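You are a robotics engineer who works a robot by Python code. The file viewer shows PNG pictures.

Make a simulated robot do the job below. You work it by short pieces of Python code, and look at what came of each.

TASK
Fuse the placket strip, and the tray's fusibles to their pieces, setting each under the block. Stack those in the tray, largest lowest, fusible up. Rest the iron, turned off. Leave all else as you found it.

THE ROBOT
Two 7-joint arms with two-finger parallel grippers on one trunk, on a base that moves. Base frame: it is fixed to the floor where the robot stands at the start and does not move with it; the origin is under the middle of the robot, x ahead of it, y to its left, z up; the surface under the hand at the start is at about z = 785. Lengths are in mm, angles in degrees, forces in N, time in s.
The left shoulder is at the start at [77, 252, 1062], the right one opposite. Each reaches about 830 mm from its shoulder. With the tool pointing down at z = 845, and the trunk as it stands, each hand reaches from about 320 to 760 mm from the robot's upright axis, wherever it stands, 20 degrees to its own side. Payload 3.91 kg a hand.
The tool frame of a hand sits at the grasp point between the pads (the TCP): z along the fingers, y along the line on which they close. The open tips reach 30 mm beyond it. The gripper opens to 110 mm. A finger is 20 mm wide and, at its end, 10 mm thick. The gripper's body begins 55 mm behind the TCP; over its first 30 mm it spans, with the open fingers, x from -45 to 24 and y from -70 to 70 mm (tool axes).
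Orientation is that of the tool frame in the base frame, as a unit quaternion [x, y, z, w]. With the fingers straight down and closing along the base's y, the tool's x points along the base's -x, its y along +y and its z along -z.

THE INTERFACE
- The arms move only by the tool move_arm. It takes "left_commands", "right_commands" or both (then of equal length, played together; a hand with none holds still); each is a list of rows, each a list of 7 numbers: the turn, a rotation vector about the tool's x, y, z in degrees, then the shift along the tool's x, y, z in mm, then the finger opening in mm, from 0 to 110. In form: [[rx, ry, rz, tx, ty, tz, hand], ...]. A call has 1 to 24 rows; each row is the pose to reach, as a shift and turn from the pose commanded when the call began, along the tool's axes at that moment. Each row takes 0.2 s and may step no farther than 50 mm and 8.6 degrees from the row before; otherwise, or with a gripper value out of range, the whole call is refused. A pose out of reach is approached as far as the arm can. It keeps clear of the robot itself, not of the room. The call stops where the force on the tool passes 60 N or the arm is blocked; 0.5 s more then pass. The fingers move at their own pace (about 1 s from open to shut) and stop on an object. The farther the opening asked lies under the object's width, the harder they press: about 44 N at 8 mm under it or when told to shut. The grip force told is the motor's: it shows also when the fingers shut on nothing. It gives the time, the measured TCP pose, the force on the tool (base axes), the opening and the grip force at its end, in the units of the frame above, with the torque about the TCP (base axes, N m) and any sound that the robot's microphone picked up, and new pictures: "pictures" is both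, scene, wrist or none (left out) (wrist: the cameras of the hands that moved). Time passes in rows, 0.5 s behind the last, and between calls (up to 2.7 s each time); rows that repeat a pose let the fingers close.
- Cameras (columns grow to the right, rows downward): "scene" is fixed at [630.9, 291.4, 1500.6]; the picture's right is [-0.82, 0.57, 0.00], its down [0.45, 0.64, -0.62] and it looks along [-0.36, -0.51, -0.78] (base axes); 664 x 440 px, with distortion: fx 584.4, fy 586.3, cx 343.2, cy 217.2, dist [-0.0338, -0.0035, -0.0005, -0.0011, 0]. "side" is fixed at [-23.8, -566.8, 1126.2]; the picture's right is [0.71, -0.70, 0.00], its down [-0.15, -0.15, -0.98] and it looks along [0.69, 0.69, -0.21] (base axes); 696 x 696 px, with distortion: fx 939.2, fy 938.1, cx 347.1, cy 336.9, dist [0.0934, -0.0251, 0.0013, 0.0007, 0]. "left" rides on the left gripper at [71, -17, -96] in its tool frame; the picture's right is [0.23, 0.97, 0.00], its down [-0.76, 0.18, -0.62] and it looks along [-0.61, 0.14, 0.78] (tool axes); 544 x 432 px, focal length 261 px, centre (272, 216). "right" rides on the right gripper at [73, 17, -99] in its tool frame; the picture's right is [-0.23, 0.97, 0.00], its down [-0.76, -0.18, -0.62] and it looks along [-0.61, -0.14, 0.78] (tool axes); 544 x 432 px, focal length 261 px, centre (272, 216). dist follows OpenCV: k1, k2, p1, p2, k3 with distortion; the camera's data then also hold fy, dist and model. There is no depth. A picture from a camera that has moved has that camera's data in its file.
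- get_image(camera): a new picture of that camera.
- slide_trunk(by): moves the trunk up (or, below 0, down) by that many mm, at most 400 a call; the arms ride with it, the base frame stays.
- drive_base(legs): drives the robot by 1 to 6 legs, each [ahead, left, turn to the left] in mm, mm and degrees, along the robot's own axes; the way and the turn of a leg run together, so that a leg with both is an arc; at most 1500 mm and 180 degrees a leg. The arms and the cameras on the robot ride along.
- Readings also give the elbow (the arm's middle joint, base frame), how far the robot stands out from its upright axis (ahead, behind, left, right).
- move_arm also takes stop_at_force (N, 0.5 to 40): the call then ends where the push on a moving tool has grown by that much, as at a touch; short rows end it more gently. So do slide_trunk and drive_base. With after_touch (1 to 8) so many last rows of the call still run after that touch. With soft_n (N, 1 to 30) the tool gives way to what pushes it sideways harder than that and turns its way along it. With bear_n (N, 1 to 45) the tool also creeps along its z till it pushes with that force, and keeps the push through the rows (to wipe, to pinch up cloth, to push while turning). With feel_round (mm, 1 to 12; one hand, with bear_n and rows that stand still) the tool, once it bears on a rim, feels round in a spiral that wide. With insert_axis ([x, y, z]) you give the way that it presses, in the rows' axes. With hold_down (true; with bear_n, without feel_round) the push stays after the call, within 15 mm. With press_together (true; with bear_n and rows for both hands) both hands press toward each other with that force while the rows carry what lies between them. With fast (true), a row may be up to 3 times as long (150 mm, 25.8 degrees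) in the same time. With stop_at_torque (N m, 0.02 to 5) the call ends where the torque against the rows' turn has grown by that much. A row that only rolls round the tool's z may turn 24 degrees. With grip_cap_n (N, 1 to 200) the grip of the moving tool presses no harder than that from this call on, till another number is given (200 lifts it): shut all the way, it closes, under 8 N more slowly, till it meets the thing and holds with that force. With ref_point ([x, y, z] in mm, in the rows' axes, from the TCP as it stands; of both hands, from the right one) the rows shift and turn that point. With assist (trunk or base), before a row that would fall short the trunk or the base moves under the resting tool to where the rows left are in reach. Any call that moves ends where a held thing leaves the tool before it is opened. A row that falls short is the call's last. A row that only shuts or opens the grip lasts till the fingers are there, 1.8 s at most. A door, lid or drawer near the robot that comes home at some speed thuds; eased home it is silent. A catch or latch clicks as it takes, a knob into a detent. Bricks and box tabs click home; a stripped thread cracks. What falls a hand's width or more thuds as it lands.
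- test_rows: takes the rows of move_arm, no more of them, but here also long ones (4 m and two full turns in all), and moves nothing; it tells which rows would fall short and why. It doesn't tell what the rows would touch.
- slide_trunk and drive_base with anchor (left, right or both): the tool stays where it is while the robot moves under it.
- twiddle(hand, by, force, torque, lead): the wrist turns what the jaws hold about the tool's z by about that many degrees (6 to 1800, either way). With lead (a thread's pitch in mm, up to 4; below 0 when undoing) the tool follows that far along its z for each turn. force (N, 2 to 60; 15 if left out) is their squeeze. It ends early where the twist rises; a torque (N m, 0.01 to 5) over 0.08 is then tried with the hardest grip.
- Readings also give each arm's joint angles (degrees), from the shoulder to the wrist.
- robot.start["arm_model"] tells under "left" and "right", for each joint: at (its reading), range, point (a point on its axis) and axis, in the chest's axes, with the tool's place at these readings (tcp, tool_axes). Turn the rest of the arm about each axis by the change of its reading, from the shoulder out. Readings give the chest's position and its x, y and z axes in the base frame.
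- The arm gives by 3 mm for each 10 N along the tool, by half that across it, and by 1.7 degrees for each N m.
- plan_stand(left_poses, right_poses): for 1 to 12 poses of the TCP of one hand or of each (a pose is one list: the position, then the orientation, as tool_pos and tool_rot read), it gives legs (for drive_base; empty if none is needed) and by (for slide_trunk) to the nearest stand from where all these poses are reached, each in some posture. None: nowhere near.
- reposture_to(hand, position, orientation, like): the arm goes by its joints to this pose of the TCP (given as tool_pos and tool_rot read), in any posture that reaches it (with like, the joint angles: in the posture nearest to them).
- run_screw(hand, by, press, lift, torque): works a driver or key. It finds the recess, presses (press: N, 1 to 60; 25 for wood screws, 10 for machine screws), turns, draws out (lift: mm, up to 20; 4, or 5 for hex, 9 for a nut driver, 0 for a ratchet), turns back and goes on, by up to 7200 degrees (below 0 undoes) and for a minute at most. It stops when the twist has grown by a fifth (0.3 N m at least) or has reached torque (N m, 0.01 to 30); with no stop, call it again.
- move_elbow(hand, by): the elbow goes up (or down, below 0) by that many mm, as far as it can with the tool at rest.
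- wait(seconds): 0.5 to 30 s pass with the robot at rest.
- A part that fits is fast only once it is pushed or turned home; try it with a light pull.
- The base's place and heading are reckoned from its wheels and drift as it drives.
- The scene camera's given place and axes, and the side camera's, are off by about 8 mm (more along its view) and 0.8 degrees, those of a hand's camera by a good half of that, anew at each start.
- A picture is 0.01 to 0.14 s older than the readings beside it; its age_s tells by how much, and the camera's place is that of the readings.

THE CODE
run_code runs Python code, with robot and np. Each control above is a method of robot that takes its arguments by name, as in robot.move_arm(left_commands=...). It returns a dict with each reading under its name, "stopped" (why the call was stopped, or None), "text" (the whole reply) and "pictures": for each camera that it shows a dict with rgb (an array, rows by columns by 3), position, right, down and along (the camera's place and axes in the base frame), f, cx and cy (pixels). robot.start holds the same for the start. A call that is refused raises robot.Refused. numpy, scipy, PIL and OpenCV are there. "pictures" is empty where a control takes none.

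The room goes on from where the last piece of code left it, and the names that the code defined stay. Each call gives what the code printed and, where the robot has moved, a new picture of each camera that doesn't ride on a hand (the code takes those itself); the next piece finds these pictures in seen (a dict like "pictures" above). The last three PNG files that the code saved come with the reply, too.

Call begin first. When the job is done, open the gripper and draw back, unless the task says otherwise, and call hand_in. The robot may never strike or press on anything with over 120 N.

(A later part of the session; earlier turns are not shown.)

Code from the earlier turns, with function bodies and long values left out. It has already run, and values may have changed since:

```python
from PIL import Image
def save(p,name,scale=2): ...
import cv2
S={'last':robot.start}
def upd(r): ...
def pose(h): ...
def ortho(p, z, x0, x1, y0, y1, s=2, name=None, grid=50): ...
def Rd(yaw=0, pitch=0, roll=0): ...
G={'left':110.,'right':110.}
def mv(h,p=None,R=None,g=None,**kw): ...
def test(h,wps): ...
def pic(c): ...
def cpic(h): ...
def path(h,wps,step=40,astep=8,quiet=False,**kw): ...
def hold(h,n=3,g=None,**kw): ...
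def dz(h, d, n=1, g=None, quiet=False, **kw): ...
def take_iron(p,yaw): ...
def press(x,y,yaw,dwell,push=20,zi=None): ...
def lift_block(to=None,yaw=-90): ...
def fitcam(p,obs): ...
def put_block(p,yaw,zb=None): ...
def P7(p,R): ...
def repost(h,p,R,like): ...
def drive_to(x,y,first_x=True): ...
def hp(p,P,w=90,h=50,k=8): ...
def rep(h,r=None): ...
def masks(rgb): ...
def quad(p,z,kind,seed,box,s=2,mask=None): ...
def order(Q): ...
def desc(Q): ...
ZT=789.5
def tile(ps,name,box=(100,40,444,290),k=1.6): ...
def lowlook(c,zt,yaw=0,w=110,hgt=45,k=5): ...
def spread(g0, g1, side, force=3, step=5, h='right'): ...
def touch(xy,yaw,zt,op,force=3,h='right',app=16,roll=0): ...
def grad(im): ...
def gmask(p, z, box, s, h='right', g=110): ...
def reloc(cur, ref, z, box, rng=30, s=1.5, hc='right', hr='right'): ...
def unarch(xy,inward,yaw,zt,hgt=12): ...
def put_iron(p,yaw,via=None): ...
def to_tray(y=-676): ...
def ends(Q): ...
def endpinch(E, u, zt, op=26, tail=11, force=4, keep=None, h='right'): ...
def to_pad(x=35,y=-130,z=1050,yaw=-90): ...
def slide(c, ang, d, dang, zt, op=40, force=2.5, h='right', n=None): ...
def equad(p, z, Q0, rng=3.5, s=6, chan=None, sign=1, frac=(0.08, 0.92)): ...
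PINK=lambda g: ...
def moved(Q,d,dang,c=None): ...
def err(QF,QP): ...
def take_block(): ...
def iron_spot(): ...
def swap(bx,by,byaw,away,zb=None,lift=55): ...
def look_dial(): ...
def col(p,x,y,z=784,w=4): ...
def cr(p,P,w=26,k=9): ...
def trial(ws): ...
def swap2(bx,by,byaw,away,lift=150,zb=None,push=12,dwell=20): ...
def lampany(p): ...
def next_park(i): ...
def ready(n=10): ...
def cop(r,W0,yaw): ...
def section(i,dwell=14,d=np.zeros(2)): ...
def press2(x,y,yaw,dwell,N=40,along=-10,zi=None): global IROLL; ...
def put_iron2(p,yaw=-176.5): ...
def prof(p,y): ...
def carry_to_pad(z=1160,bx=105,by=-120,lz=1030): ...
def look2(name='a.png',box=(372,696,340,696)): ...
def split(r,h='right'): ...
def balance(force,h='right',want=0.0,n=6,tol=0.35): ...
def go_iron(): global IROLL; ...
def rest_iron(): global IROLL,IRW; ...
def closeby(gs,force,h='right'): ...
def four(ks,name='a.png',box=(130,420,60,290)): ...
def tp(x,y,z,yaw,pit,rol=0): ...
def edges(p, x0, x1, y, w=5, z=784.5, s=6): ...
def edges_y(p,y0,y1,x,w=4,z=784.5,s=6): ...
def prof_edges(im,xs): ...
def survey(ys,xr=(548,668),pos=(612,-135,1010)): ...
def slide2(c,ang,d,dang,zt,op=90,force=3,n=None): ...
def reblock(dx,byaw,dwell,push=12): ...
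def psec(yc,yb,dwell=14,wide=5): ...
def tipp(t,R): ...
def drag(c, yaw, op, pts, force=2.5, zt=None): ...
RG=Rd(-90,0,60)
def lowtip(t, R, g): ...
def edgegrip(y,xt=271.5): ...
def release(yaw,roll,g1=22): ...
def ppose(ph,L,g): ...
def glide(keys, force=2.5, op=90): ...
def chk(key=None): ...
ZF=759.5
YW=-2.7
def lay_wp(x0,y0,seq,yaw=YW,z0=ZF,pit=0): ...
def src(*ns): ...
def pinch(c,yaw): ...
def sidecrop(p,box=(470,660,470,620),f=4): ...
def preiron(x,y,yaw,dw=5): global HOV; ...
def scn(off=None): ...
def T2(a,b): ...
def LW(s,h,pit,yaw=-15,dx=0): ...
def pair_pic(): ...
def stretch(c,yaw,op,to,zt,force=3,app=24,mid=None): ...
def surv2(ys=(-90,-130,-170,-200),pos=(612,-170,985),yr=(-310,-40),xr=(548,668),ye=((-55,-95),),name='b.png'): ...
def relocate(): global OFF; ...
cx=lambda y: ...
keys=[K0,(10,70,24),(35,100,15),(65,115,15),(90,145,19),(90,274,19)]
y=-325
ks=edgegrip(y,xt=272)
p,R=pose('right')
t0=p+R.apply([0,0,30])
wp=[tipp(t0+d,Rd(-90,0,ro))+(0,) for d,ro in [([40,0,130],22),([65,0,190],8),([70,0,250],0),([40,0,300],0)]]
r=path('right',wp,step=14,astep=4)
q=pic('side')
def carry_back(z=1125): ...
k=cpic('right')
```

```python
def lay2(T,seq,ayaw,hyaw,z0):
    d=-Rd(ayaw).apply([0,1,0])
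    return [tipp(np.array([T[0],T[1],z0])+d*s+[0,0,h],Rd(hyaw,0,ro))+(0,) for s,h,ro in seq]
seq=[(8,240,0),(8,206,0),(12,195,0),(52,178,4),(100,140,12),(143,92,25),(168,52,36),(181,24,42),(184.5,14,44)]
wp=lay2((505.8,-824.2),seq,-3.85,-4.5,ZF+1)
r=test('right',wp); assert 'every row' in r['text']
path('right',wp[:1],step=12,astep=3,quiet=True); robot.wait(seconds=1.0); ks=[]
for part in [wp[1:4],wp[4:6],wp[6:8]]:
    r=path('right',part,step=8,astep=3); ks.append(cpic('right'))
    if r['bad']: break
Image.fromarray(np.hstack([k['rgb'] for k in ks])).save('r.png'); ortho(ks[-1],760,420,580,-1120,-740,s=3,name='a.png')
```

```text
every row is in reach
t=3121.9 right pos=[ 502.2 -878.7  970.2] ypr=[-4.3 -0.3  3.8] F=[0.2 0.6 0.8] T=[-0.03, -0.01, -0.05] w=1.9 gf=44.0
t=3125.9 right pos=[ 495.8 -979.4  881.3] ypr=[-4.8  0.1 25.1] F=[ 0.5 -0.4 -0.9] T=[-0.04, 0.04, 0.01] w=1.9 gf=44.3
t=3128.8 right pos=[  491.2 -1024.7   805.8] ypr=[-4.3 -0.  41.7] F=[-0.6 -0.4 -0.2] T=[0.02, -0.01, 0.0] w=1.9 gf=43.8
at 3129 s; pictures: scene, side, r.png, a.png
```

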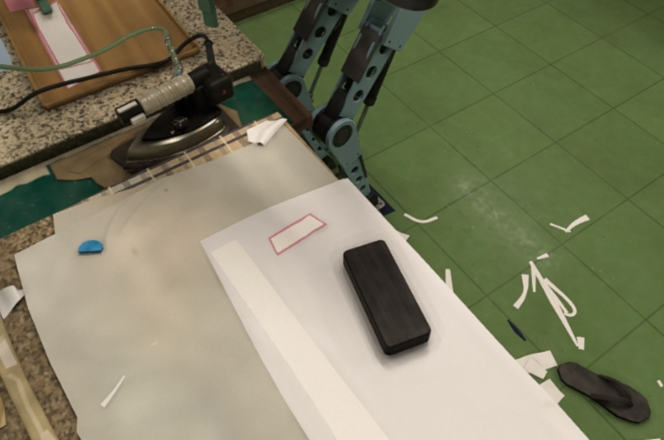

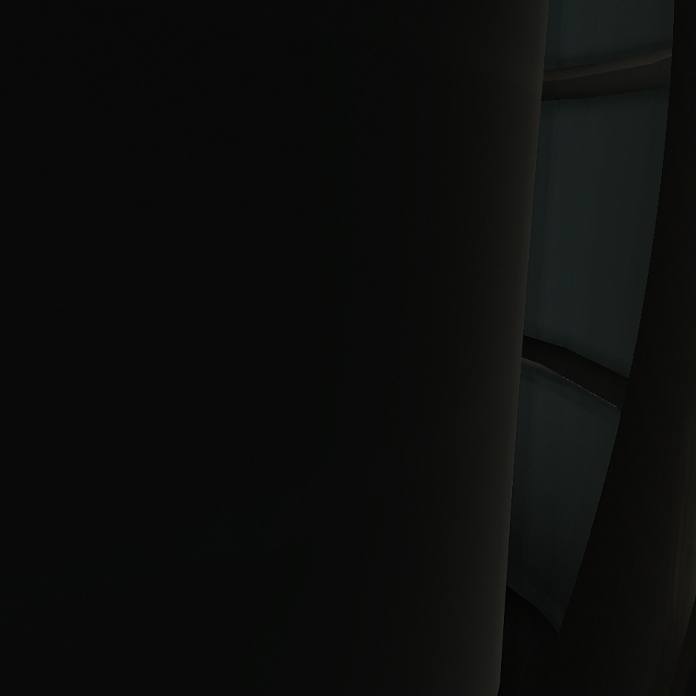

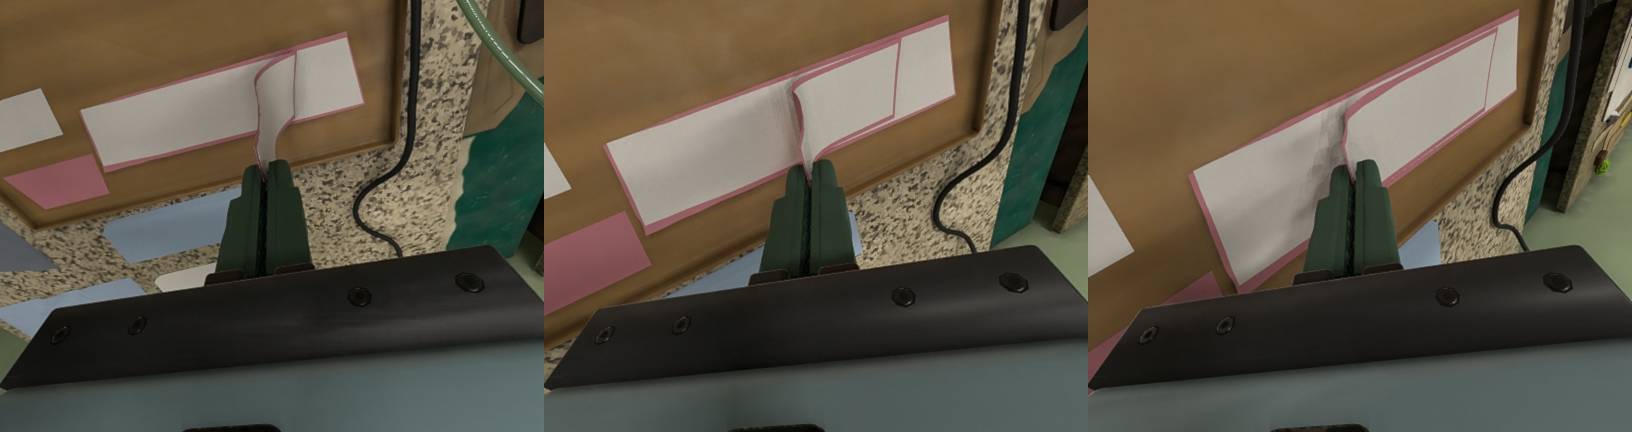

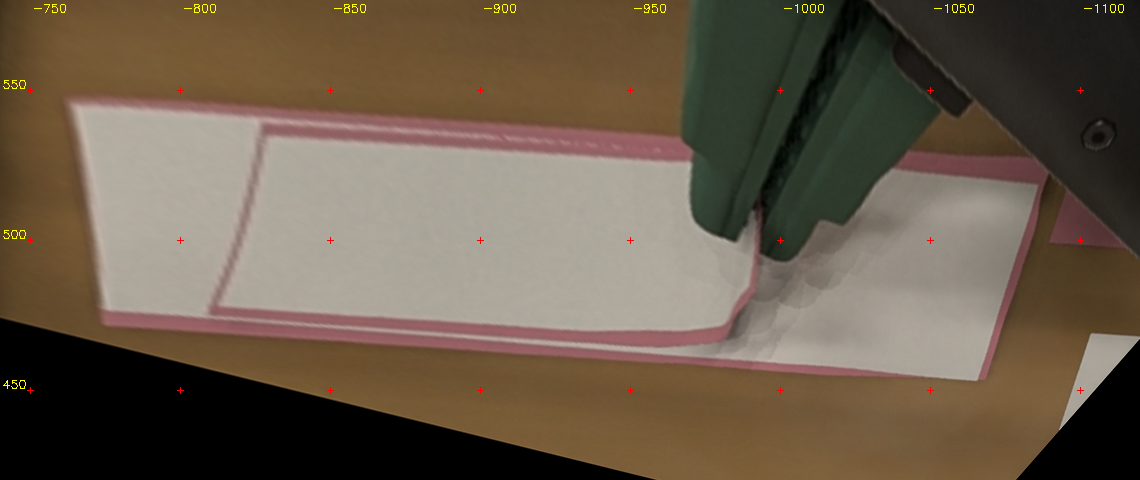

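```python
r=path('right',wp[8:],step=4,astep=2,stop_at_force=4)
ks=release(-4.5,44)
mv('right',[495,-980,900],Rd(YW,0,15),60,quiet=True)
mv('right',[500,-950,1030],Rd(0),110,quiet=True); k=cpic('right'); ortho(k,760,420,600,-1120,-740,s=3,name='a.png')
mv('right',[505,-1130,980],Rd(0),110,quiet=True); k=cpic('right'); ortho(k,758,400,600,-1250,-1000,s=4,name='b.png',grid=25)
QP=quad(k,758,'pink',(522,-1155),(490,570,-1230,-1091)); print(QP,desc(QP))
```

```text
t=3129.8 right pos=[  491.7 -1029.    794.2] ypr=[-4.3 -0.3 43.9] F=[0.7 0.  0.1] T=[-0.04, 0.0, -0.05] w=1.9 gf=44.5
[[  501.4 -1092.7]
 [  492.4 -1215.8]
 [  546.8 -1206. ]
 [  553.6 -1110. ]] {'c': array([  523.5, -1156.1], dtype=float32), 'ang': -94.12, 'L': 123.5, 'l': 96.2, 'W': 53.5}
at 3137 s; pictures: scene, side, a.png, b.png
```

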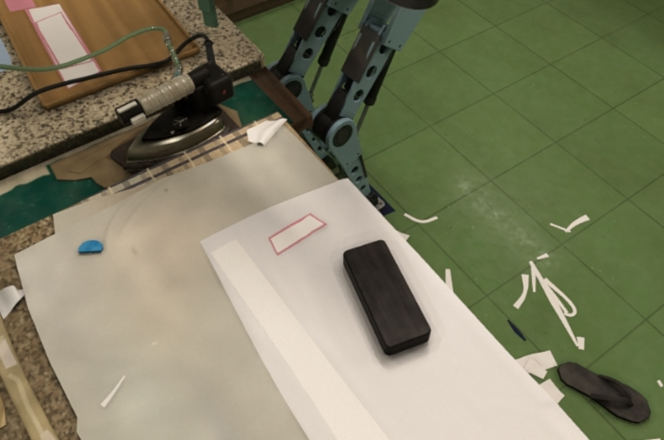

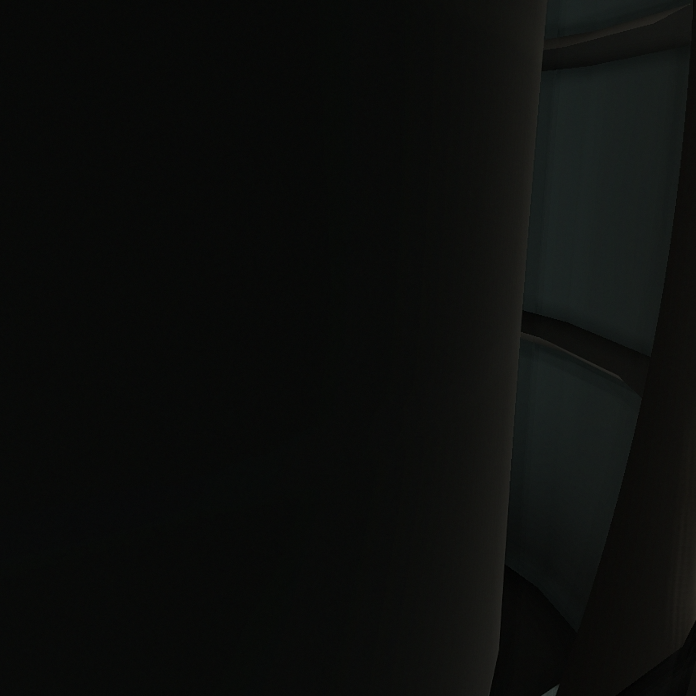

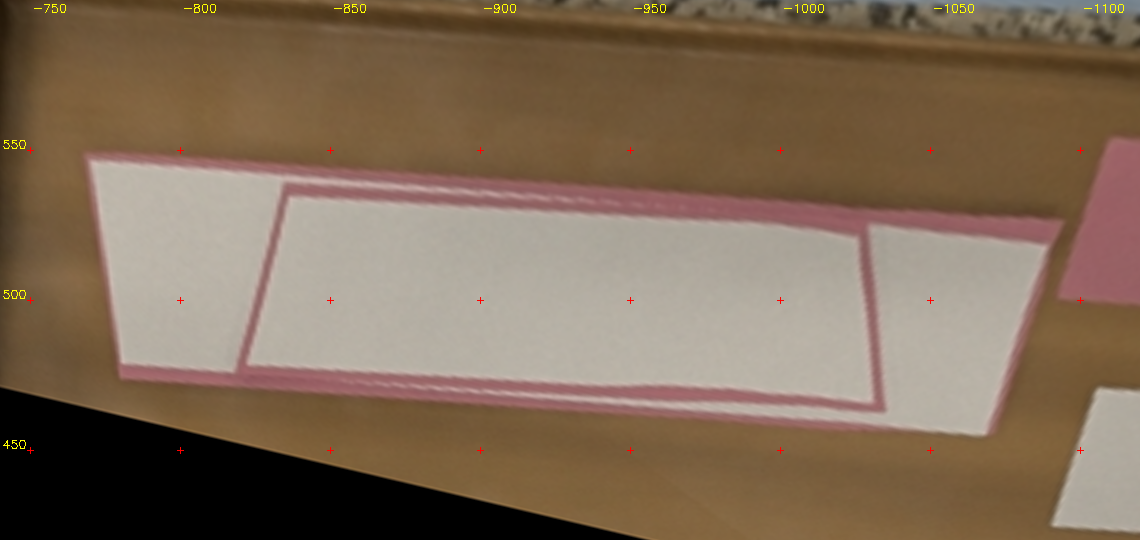

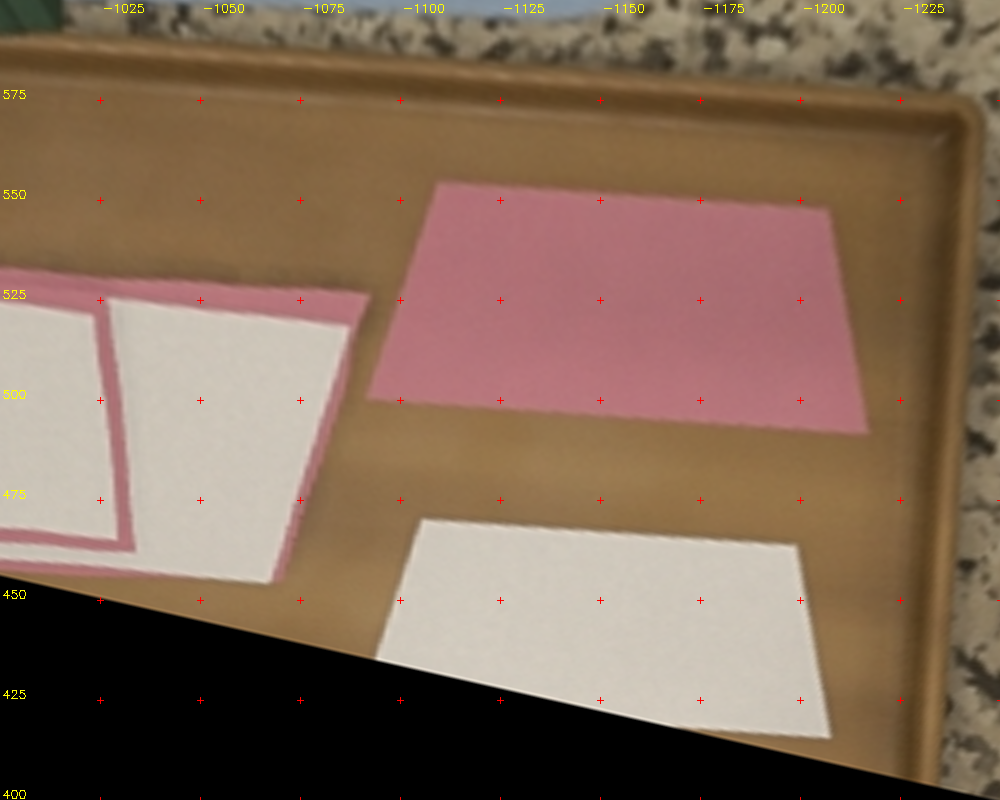

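```python
c=np.array([522.3,-1174.]); yaw=0.7
r=test('right',[([c[0],c[1],ZT+70],Rd(yaw),40),([c[0],c[1],ZT],Rd(yaw),40)]); assert 'every row' in r['text']
def pinch2(c,yaw,op=41):
    mv('right',[c[0],c[1],ZT+70],Rd(yaw),op,quiet=True); hold('right',2,op)
    touch(c,yaw,ZT+1.2,op,4,app=12); assert pose('right')[0][2]<ZT+4
    balance(6,n=3,tol=0.5); ks=[cpic('right')]
    closeby([37,32,28,28],4); ks.append(cpic('right'))
    closeby([24,20,20],4); ks.append(cpic('right'))
    closeby([17,14,14],4); ks.append(cpic('right')); four(ks,'a.png',box=(170,400,80,250))
pinch2(c,yaw)
```

```text
every row is in reach
t=3138.8 right pos=[  520.7 -1175.2   860.7] ypr=[ 0.6  0.1 -0.2] F=[0.4 0.  0.2] T=[-0.02, 0.02, 0.05] w=41.6 gf=0.0
t=3143.8 right pos=[  522.6 -1175.2   791.2] ypr=[ 0.8  0.1 -0. ] F=[-0.4  0.3  5.6] T=[-0.03, 0.01, 0.02] w=41.6 gf=0.1
split [-0.04] t=3144.8 right pos=[  522.7 -1175.1   791.2] ypr=[ 0.8 -0.   0. ] F=[-0.9 -0.8  6.2] T=[-0.03, 0.02, 0.01] w=41.6 gf=0.0
t=3146.6 right pos=[  522.8 -1175.3   791.2] ypr=[ 0.8  0.2 -0. ] F=[-0.7  0.3  4. ] T=[-0.06, 0.0, 0.04] w=27.7 gf=0.3
t=3147.8 right pos=[  523.  -1174.1   791.3] ypr=[1.  0.1 0.3] F=[-0.2  0.1  4.5] T=[-0.03, -0.02, -0.01] w=19.4 gf=0.1
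t=3149.0 right pos=[  523.  -1173.9   791.3] ypr=[0.8 0.1 0.1] F=[ 0.4 -0.7  3.7] T=[-0.08, -0.03, 0.0] w=13.9 gf=0.0
at 3149 s; pictures: scene, side, a.png
```

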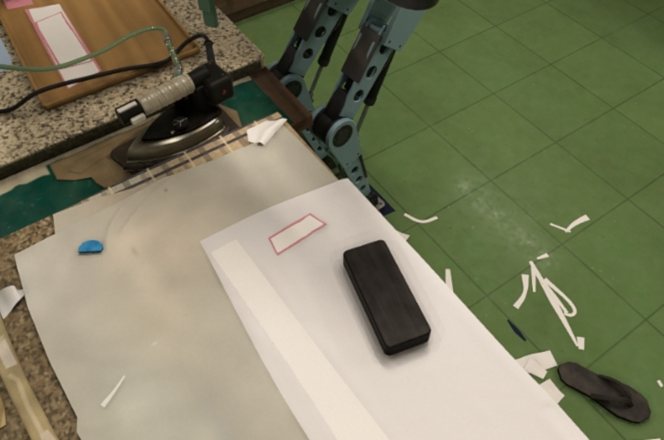

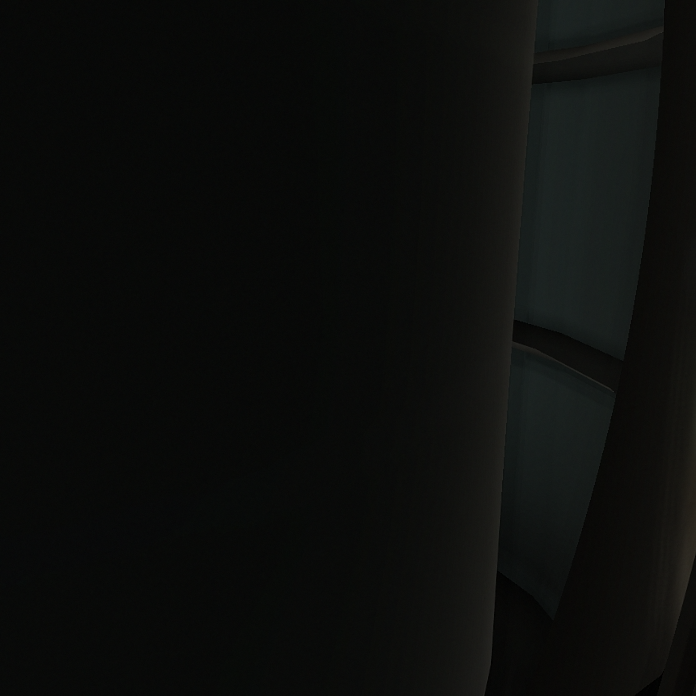

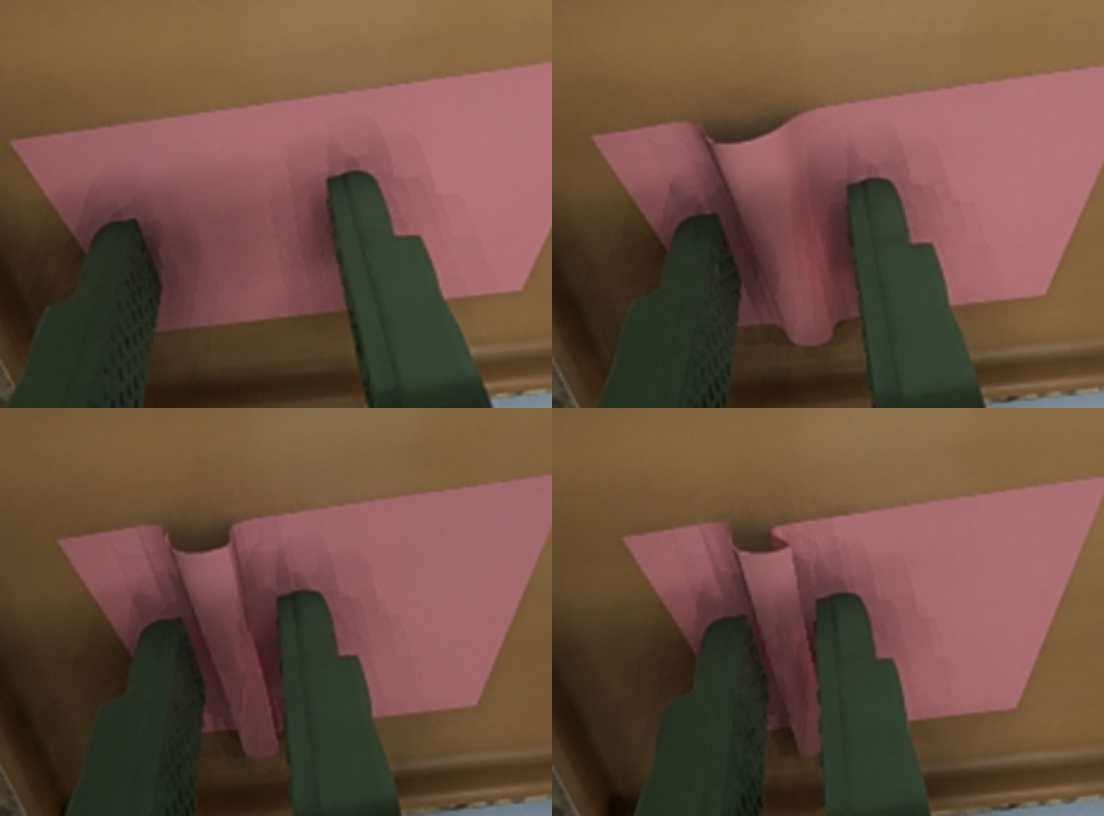

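```python
def takeup(dy=(6,20)):
    r=upd(robot.move_arm(right_commands=[[0,0,0,0,0,-1.5,11],[0,0,0,0,0,-4,10.5],[0,0,0,0,0,-4,10.5]])); G['right']=10.5; rep('right',r); ks=[cpic('right')]
    r=hold('right',3,0); ks.append(cpic('right'))
    if r['stopped']: hold('right',3,0)
    p,R=pose('right')
    path('right',[(p+[0,dy[0],22],R,0)],step=8); ks.append(cpic('right'))
    path('right',[(p+[0,dy[1],80],R,0)],step=10); ks.append(cpic('right')); four(ks,'a.png'); return ks
ks=takeup((3,6))
```

```text
t=3149.8 right pos=[  522.7 -1174.4   793.8] ypr=[0.8 0.1 0.1] F=[ 0.5 -0.1 -0.1] T=[-0.01, 0.01, 0.01] w=9.8 gf=0.0
t=3155.4 right pos=[  522.8 -1174.4   793.7] ypr=[0.8 0.1 0.1] F=[0.1 0.3 1.7] T=[-0.01, 0.01, 0.0] w=2.2 gf=10.7
t=3156.5 right pos=[  521.1 -1173.3   814.2] ypr=[0.7 0.2 0.2] F=[ 0.4  0.2 -0.3] T=[0.01, 0.06, 0.01] w=2.2 gf=9.9
t=3158.1 right pos=[  523.7 -1168.    874. ] ypr=[0.8 0.1 0.1] F=[-0.1 -0.6 -0.1] T=[0.0, -0.02, 0.01] w=2.2 gf=9.2
at 3158 s; pictures: scene, side, a.png
```

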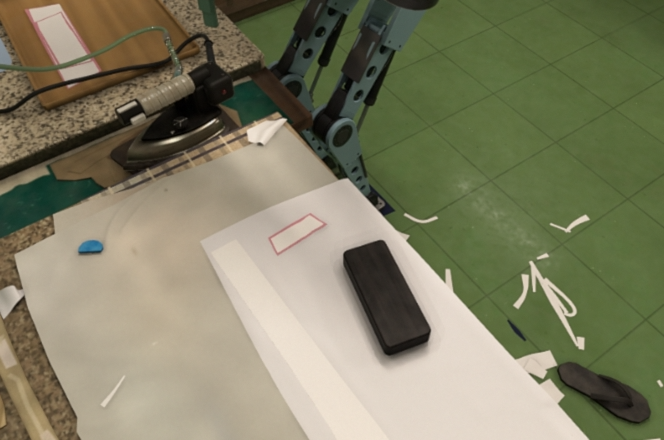

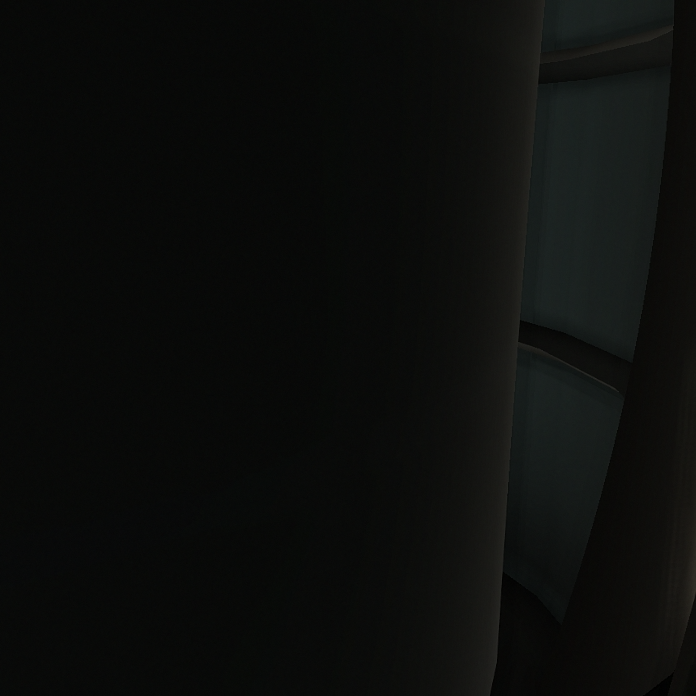

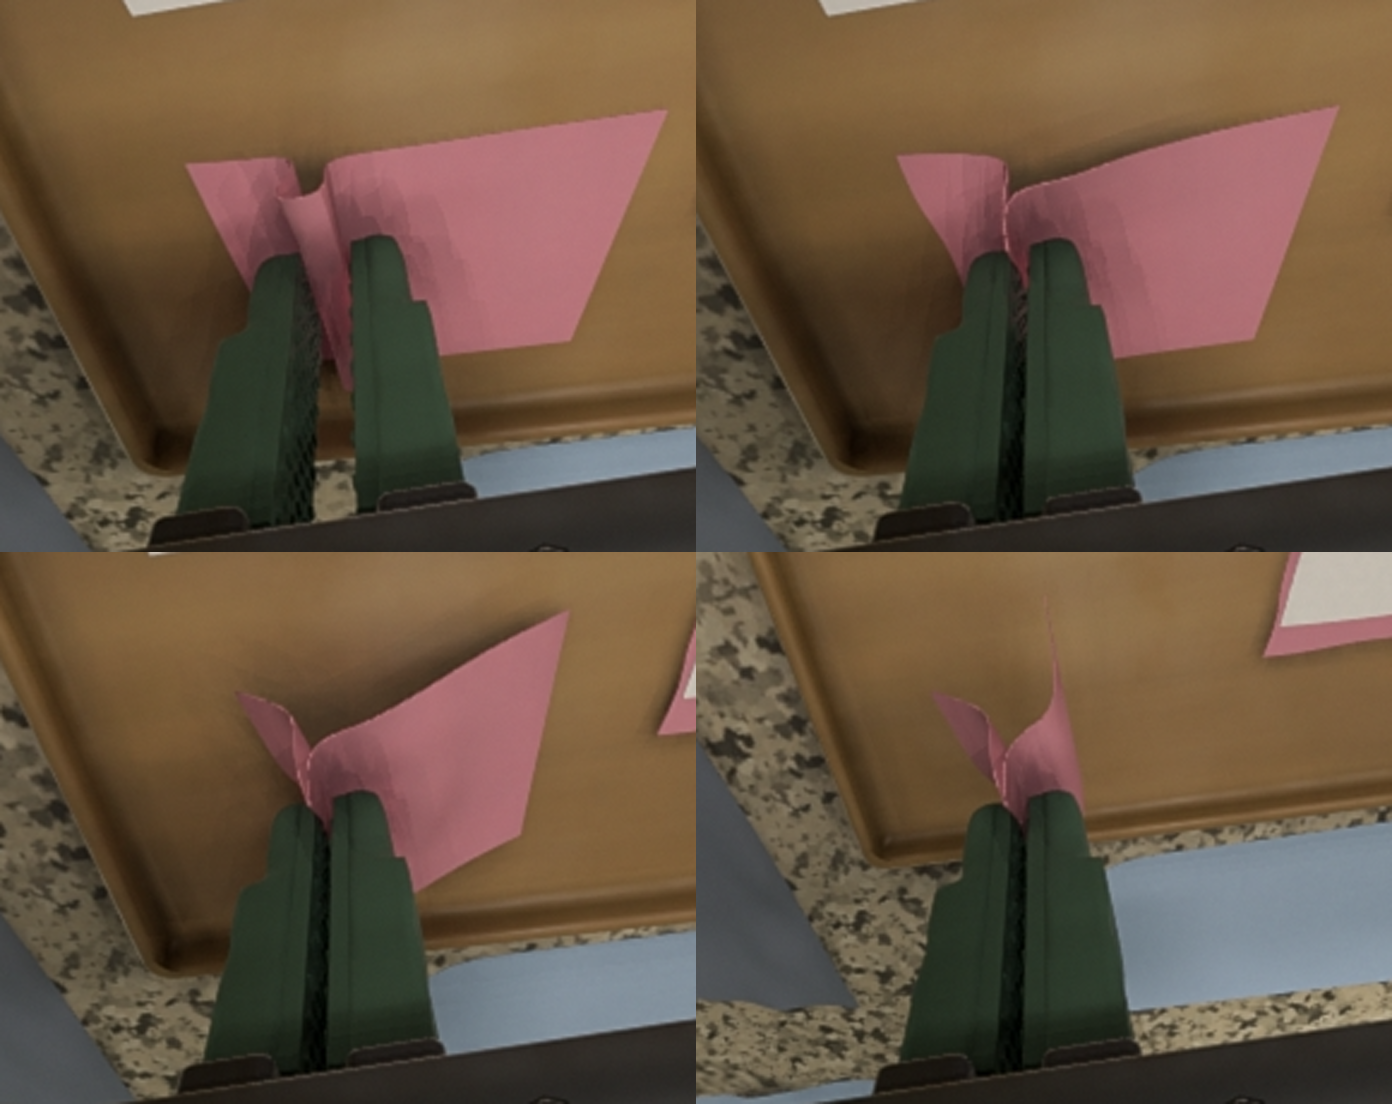

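```python
p,R=pose('right'); path('right',[([490,-1120,980],R,0),([400,-1060,1050],Rd(0),0)],step=14,quiet=True)
ok=carry_to_pad(z=1070,bx=105,by=-100)
r=mv('right',[607,-150,920],Rd(-5),step=15); robot.wait(seconds=1.0)
k=cpic('right'); save(k,'r.png',1.6); Image.fromarray(sidecrop(pic('side'),(400,680,380,620),3.6)).save('q.png'); ortho(k,784.5,480,720,-400,-40,s=2.4,name='a.png')
```

```text
t=3166.5 right pos=[  246.2 -1039.8  1069.4] ypr=[ 0.5 -0.2 -0.1] F=[ 0.5 -0.8 -0.7] T=[0.03, 0.03, 0.01] w=2.2 gf=9.6
right [129.5, 69.2, -74.5, 135.5, -67.1, 105.4, -110.5] elbow [119.4, -1305.0, 1166.3] chest [-35.7, -751.1, 1138.4] base [-87.0, -749.1, -0.2]
base [-82.8, -116.2, -0.1] None
base [102.6, -101.7, -0.2] None
t=3181.1 right pos=[ 608.6 -150.4  919.3] ypr=[-4.7 -0.1  0.1] F=[-0.3  0.6 -0.1] T=[-0.02, 0.0, -0.03] w=2.2 gf=9.5
at 3182 s; pictures: scene, side, r.png, q.png, a.png
```

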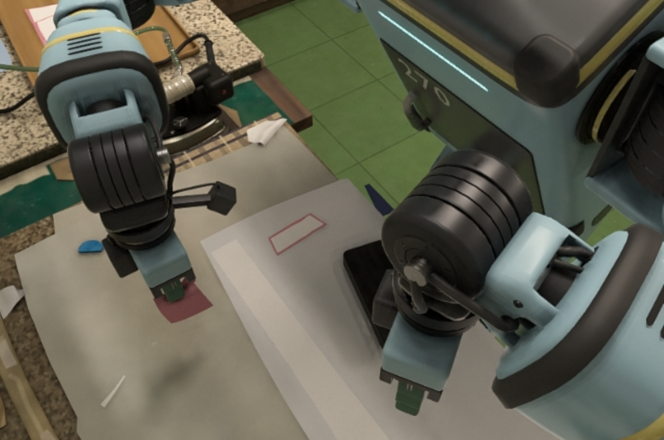

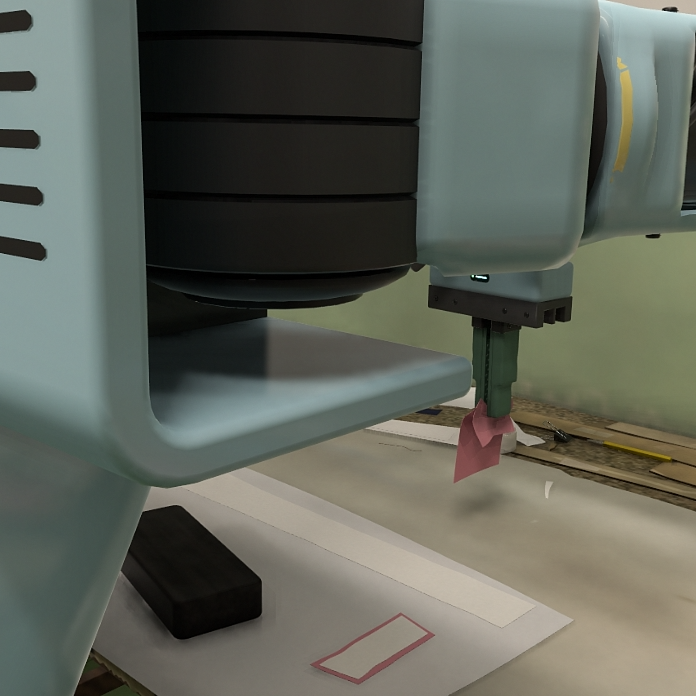

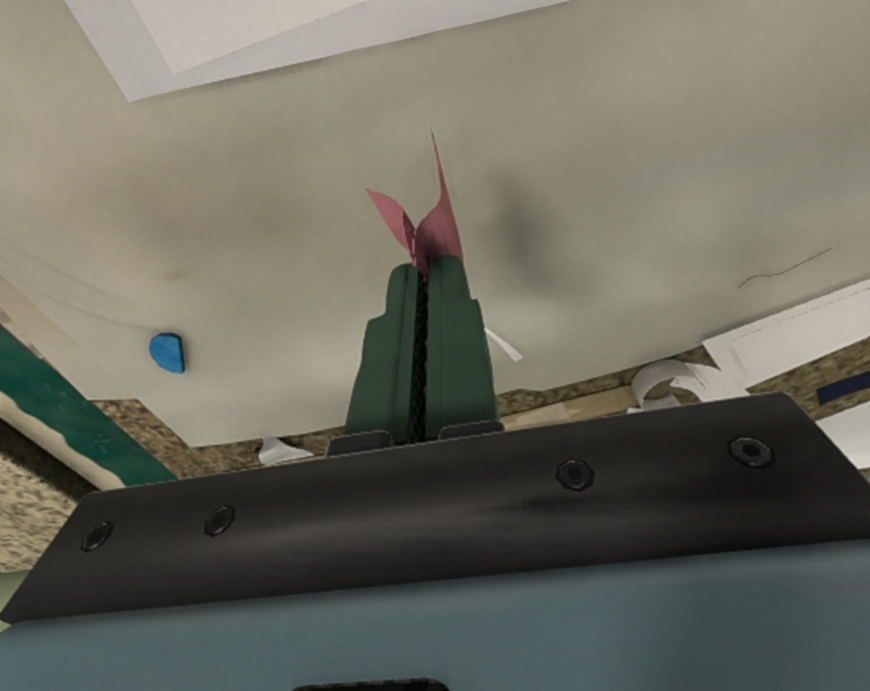

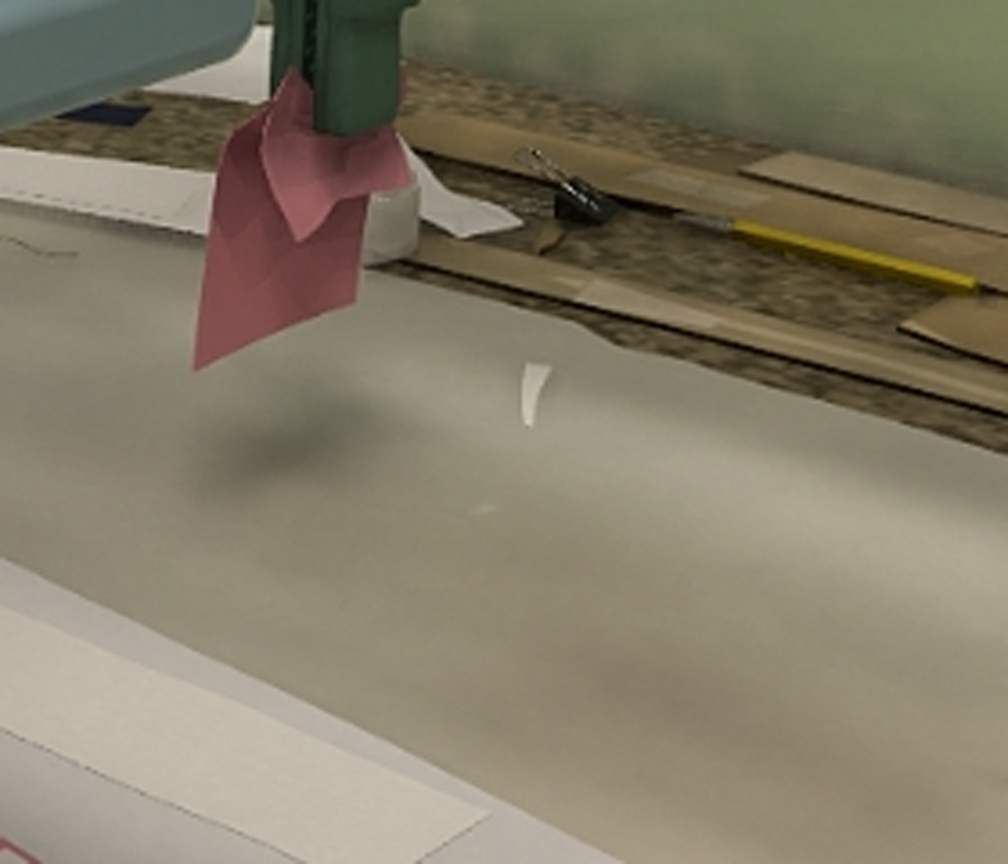

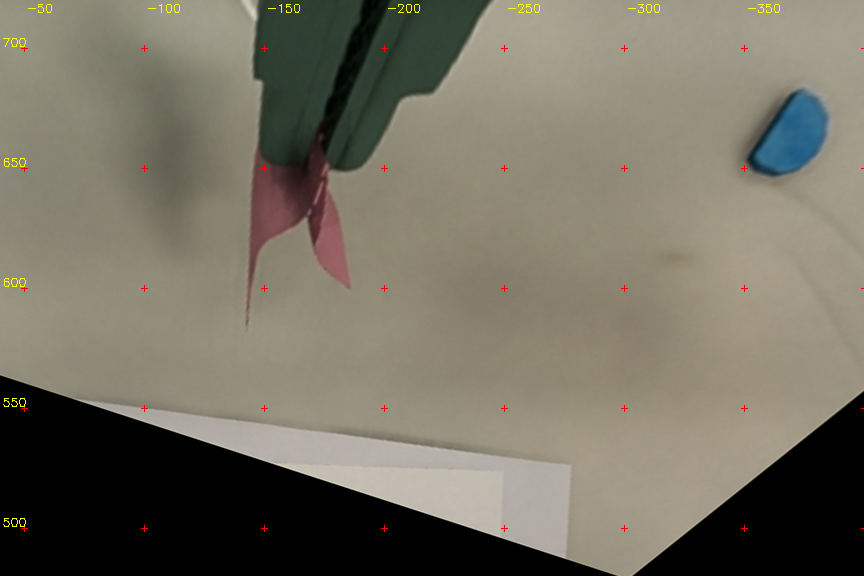

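```python
def LV(y,h,x=608,yaw=-3): return tp(x,y,815.5+h,yaw,0)+(0,)
def sc(): return sidecrop(pic('side'),(440,640,470,600),3.5)
ims=[]
for part in [[LV(-150,64),LV(-156,56),LV(-182,42)],[LV(-200,27),LV(-203,22)],[LV(-199,14)],[LV(-194,5)]]:
    path('right',part,step=4,quiet=True); ims.append(sc())
Image.fromarray(np.vstack([np.hstack(ims[:2]),np.hstack(ims[2:])])).save('a.png'); save(cpic('right'),'r.png',1.6)
```

```text
at 3190 s; pictures: scene, side, a.png, r.png
```

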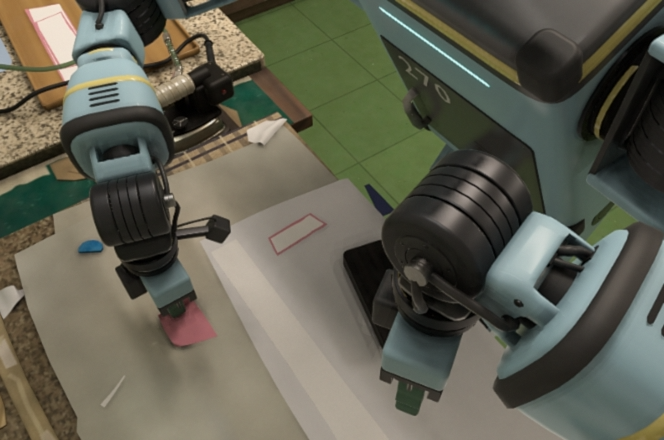

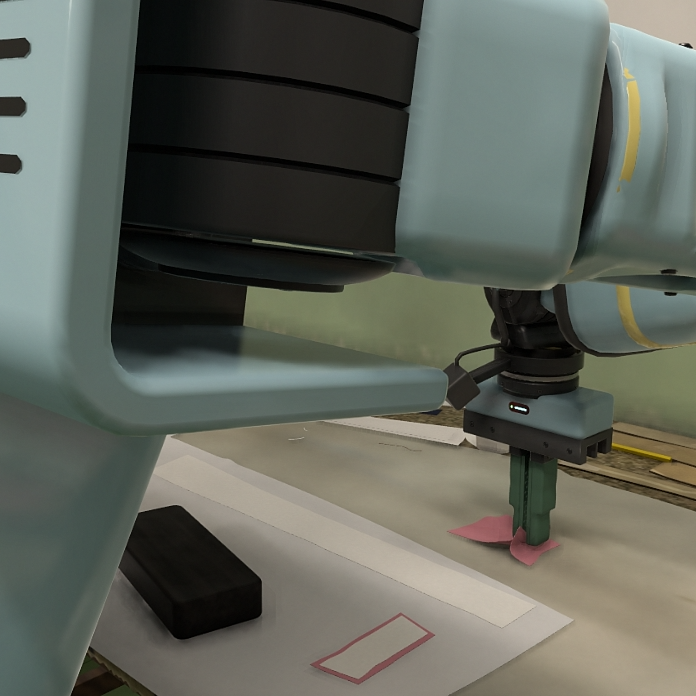

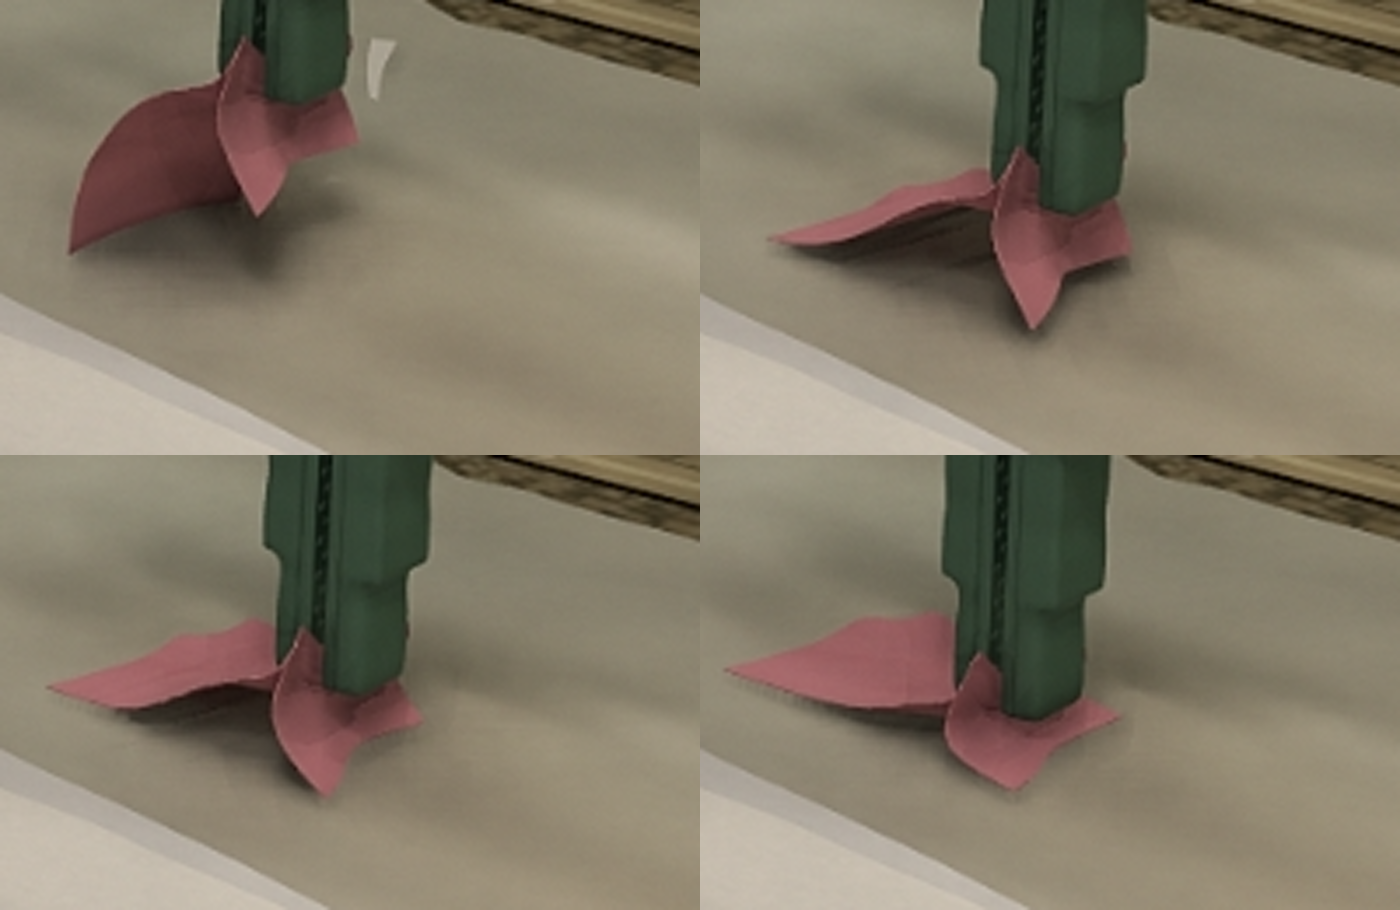

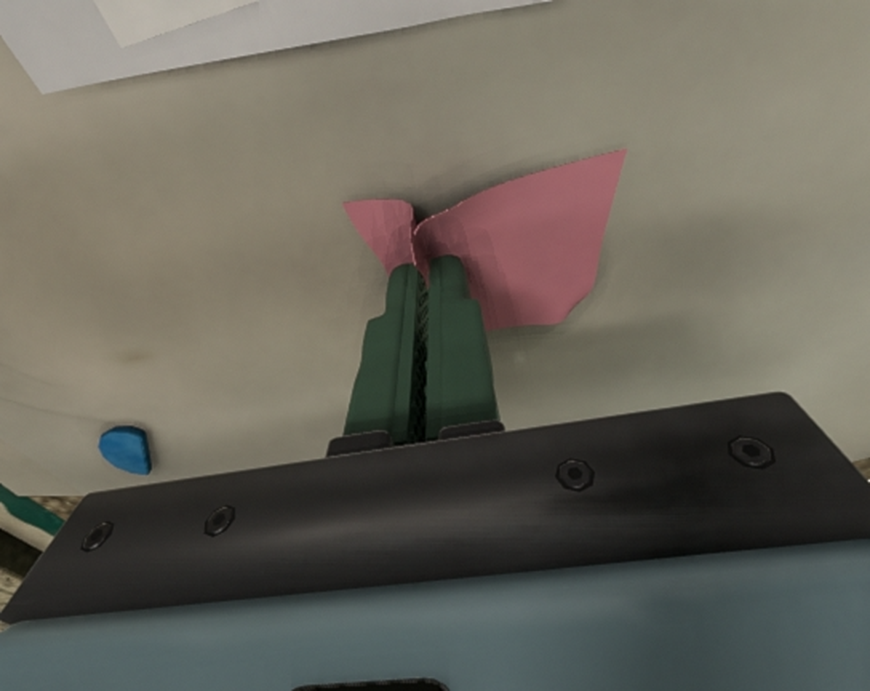

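```python
def wc(): return cv2.resize(cpic('right')['rgb'][70:240,190:420],None,fx=3,fy=3,interpolation=cv2.INTER_CUBIC)
a=[wc()]
path('right',[LV(-199,18),LV(-212,26)],step=4,quiet=True); a.append(wc())
path('right',[LV(-228,28)],step=4,quiet=True); a.append(wc())
path('right',[LV(-228,75)],step=6,quiet=True); a.append(wc())
Image.fromarray(np.vstack([np.hstack(a[:2]),np.hstack(a[2:])])).save('a.png'); Image.fromarray(sidecrop(pic('side'),(460,660,420,600),4.5)).save('q.png'); Image.fromarray(pair_pic()).save('b.png')
```

```text
at 3196 s; pictures: scene, side, a.png, q.png, b.png
```

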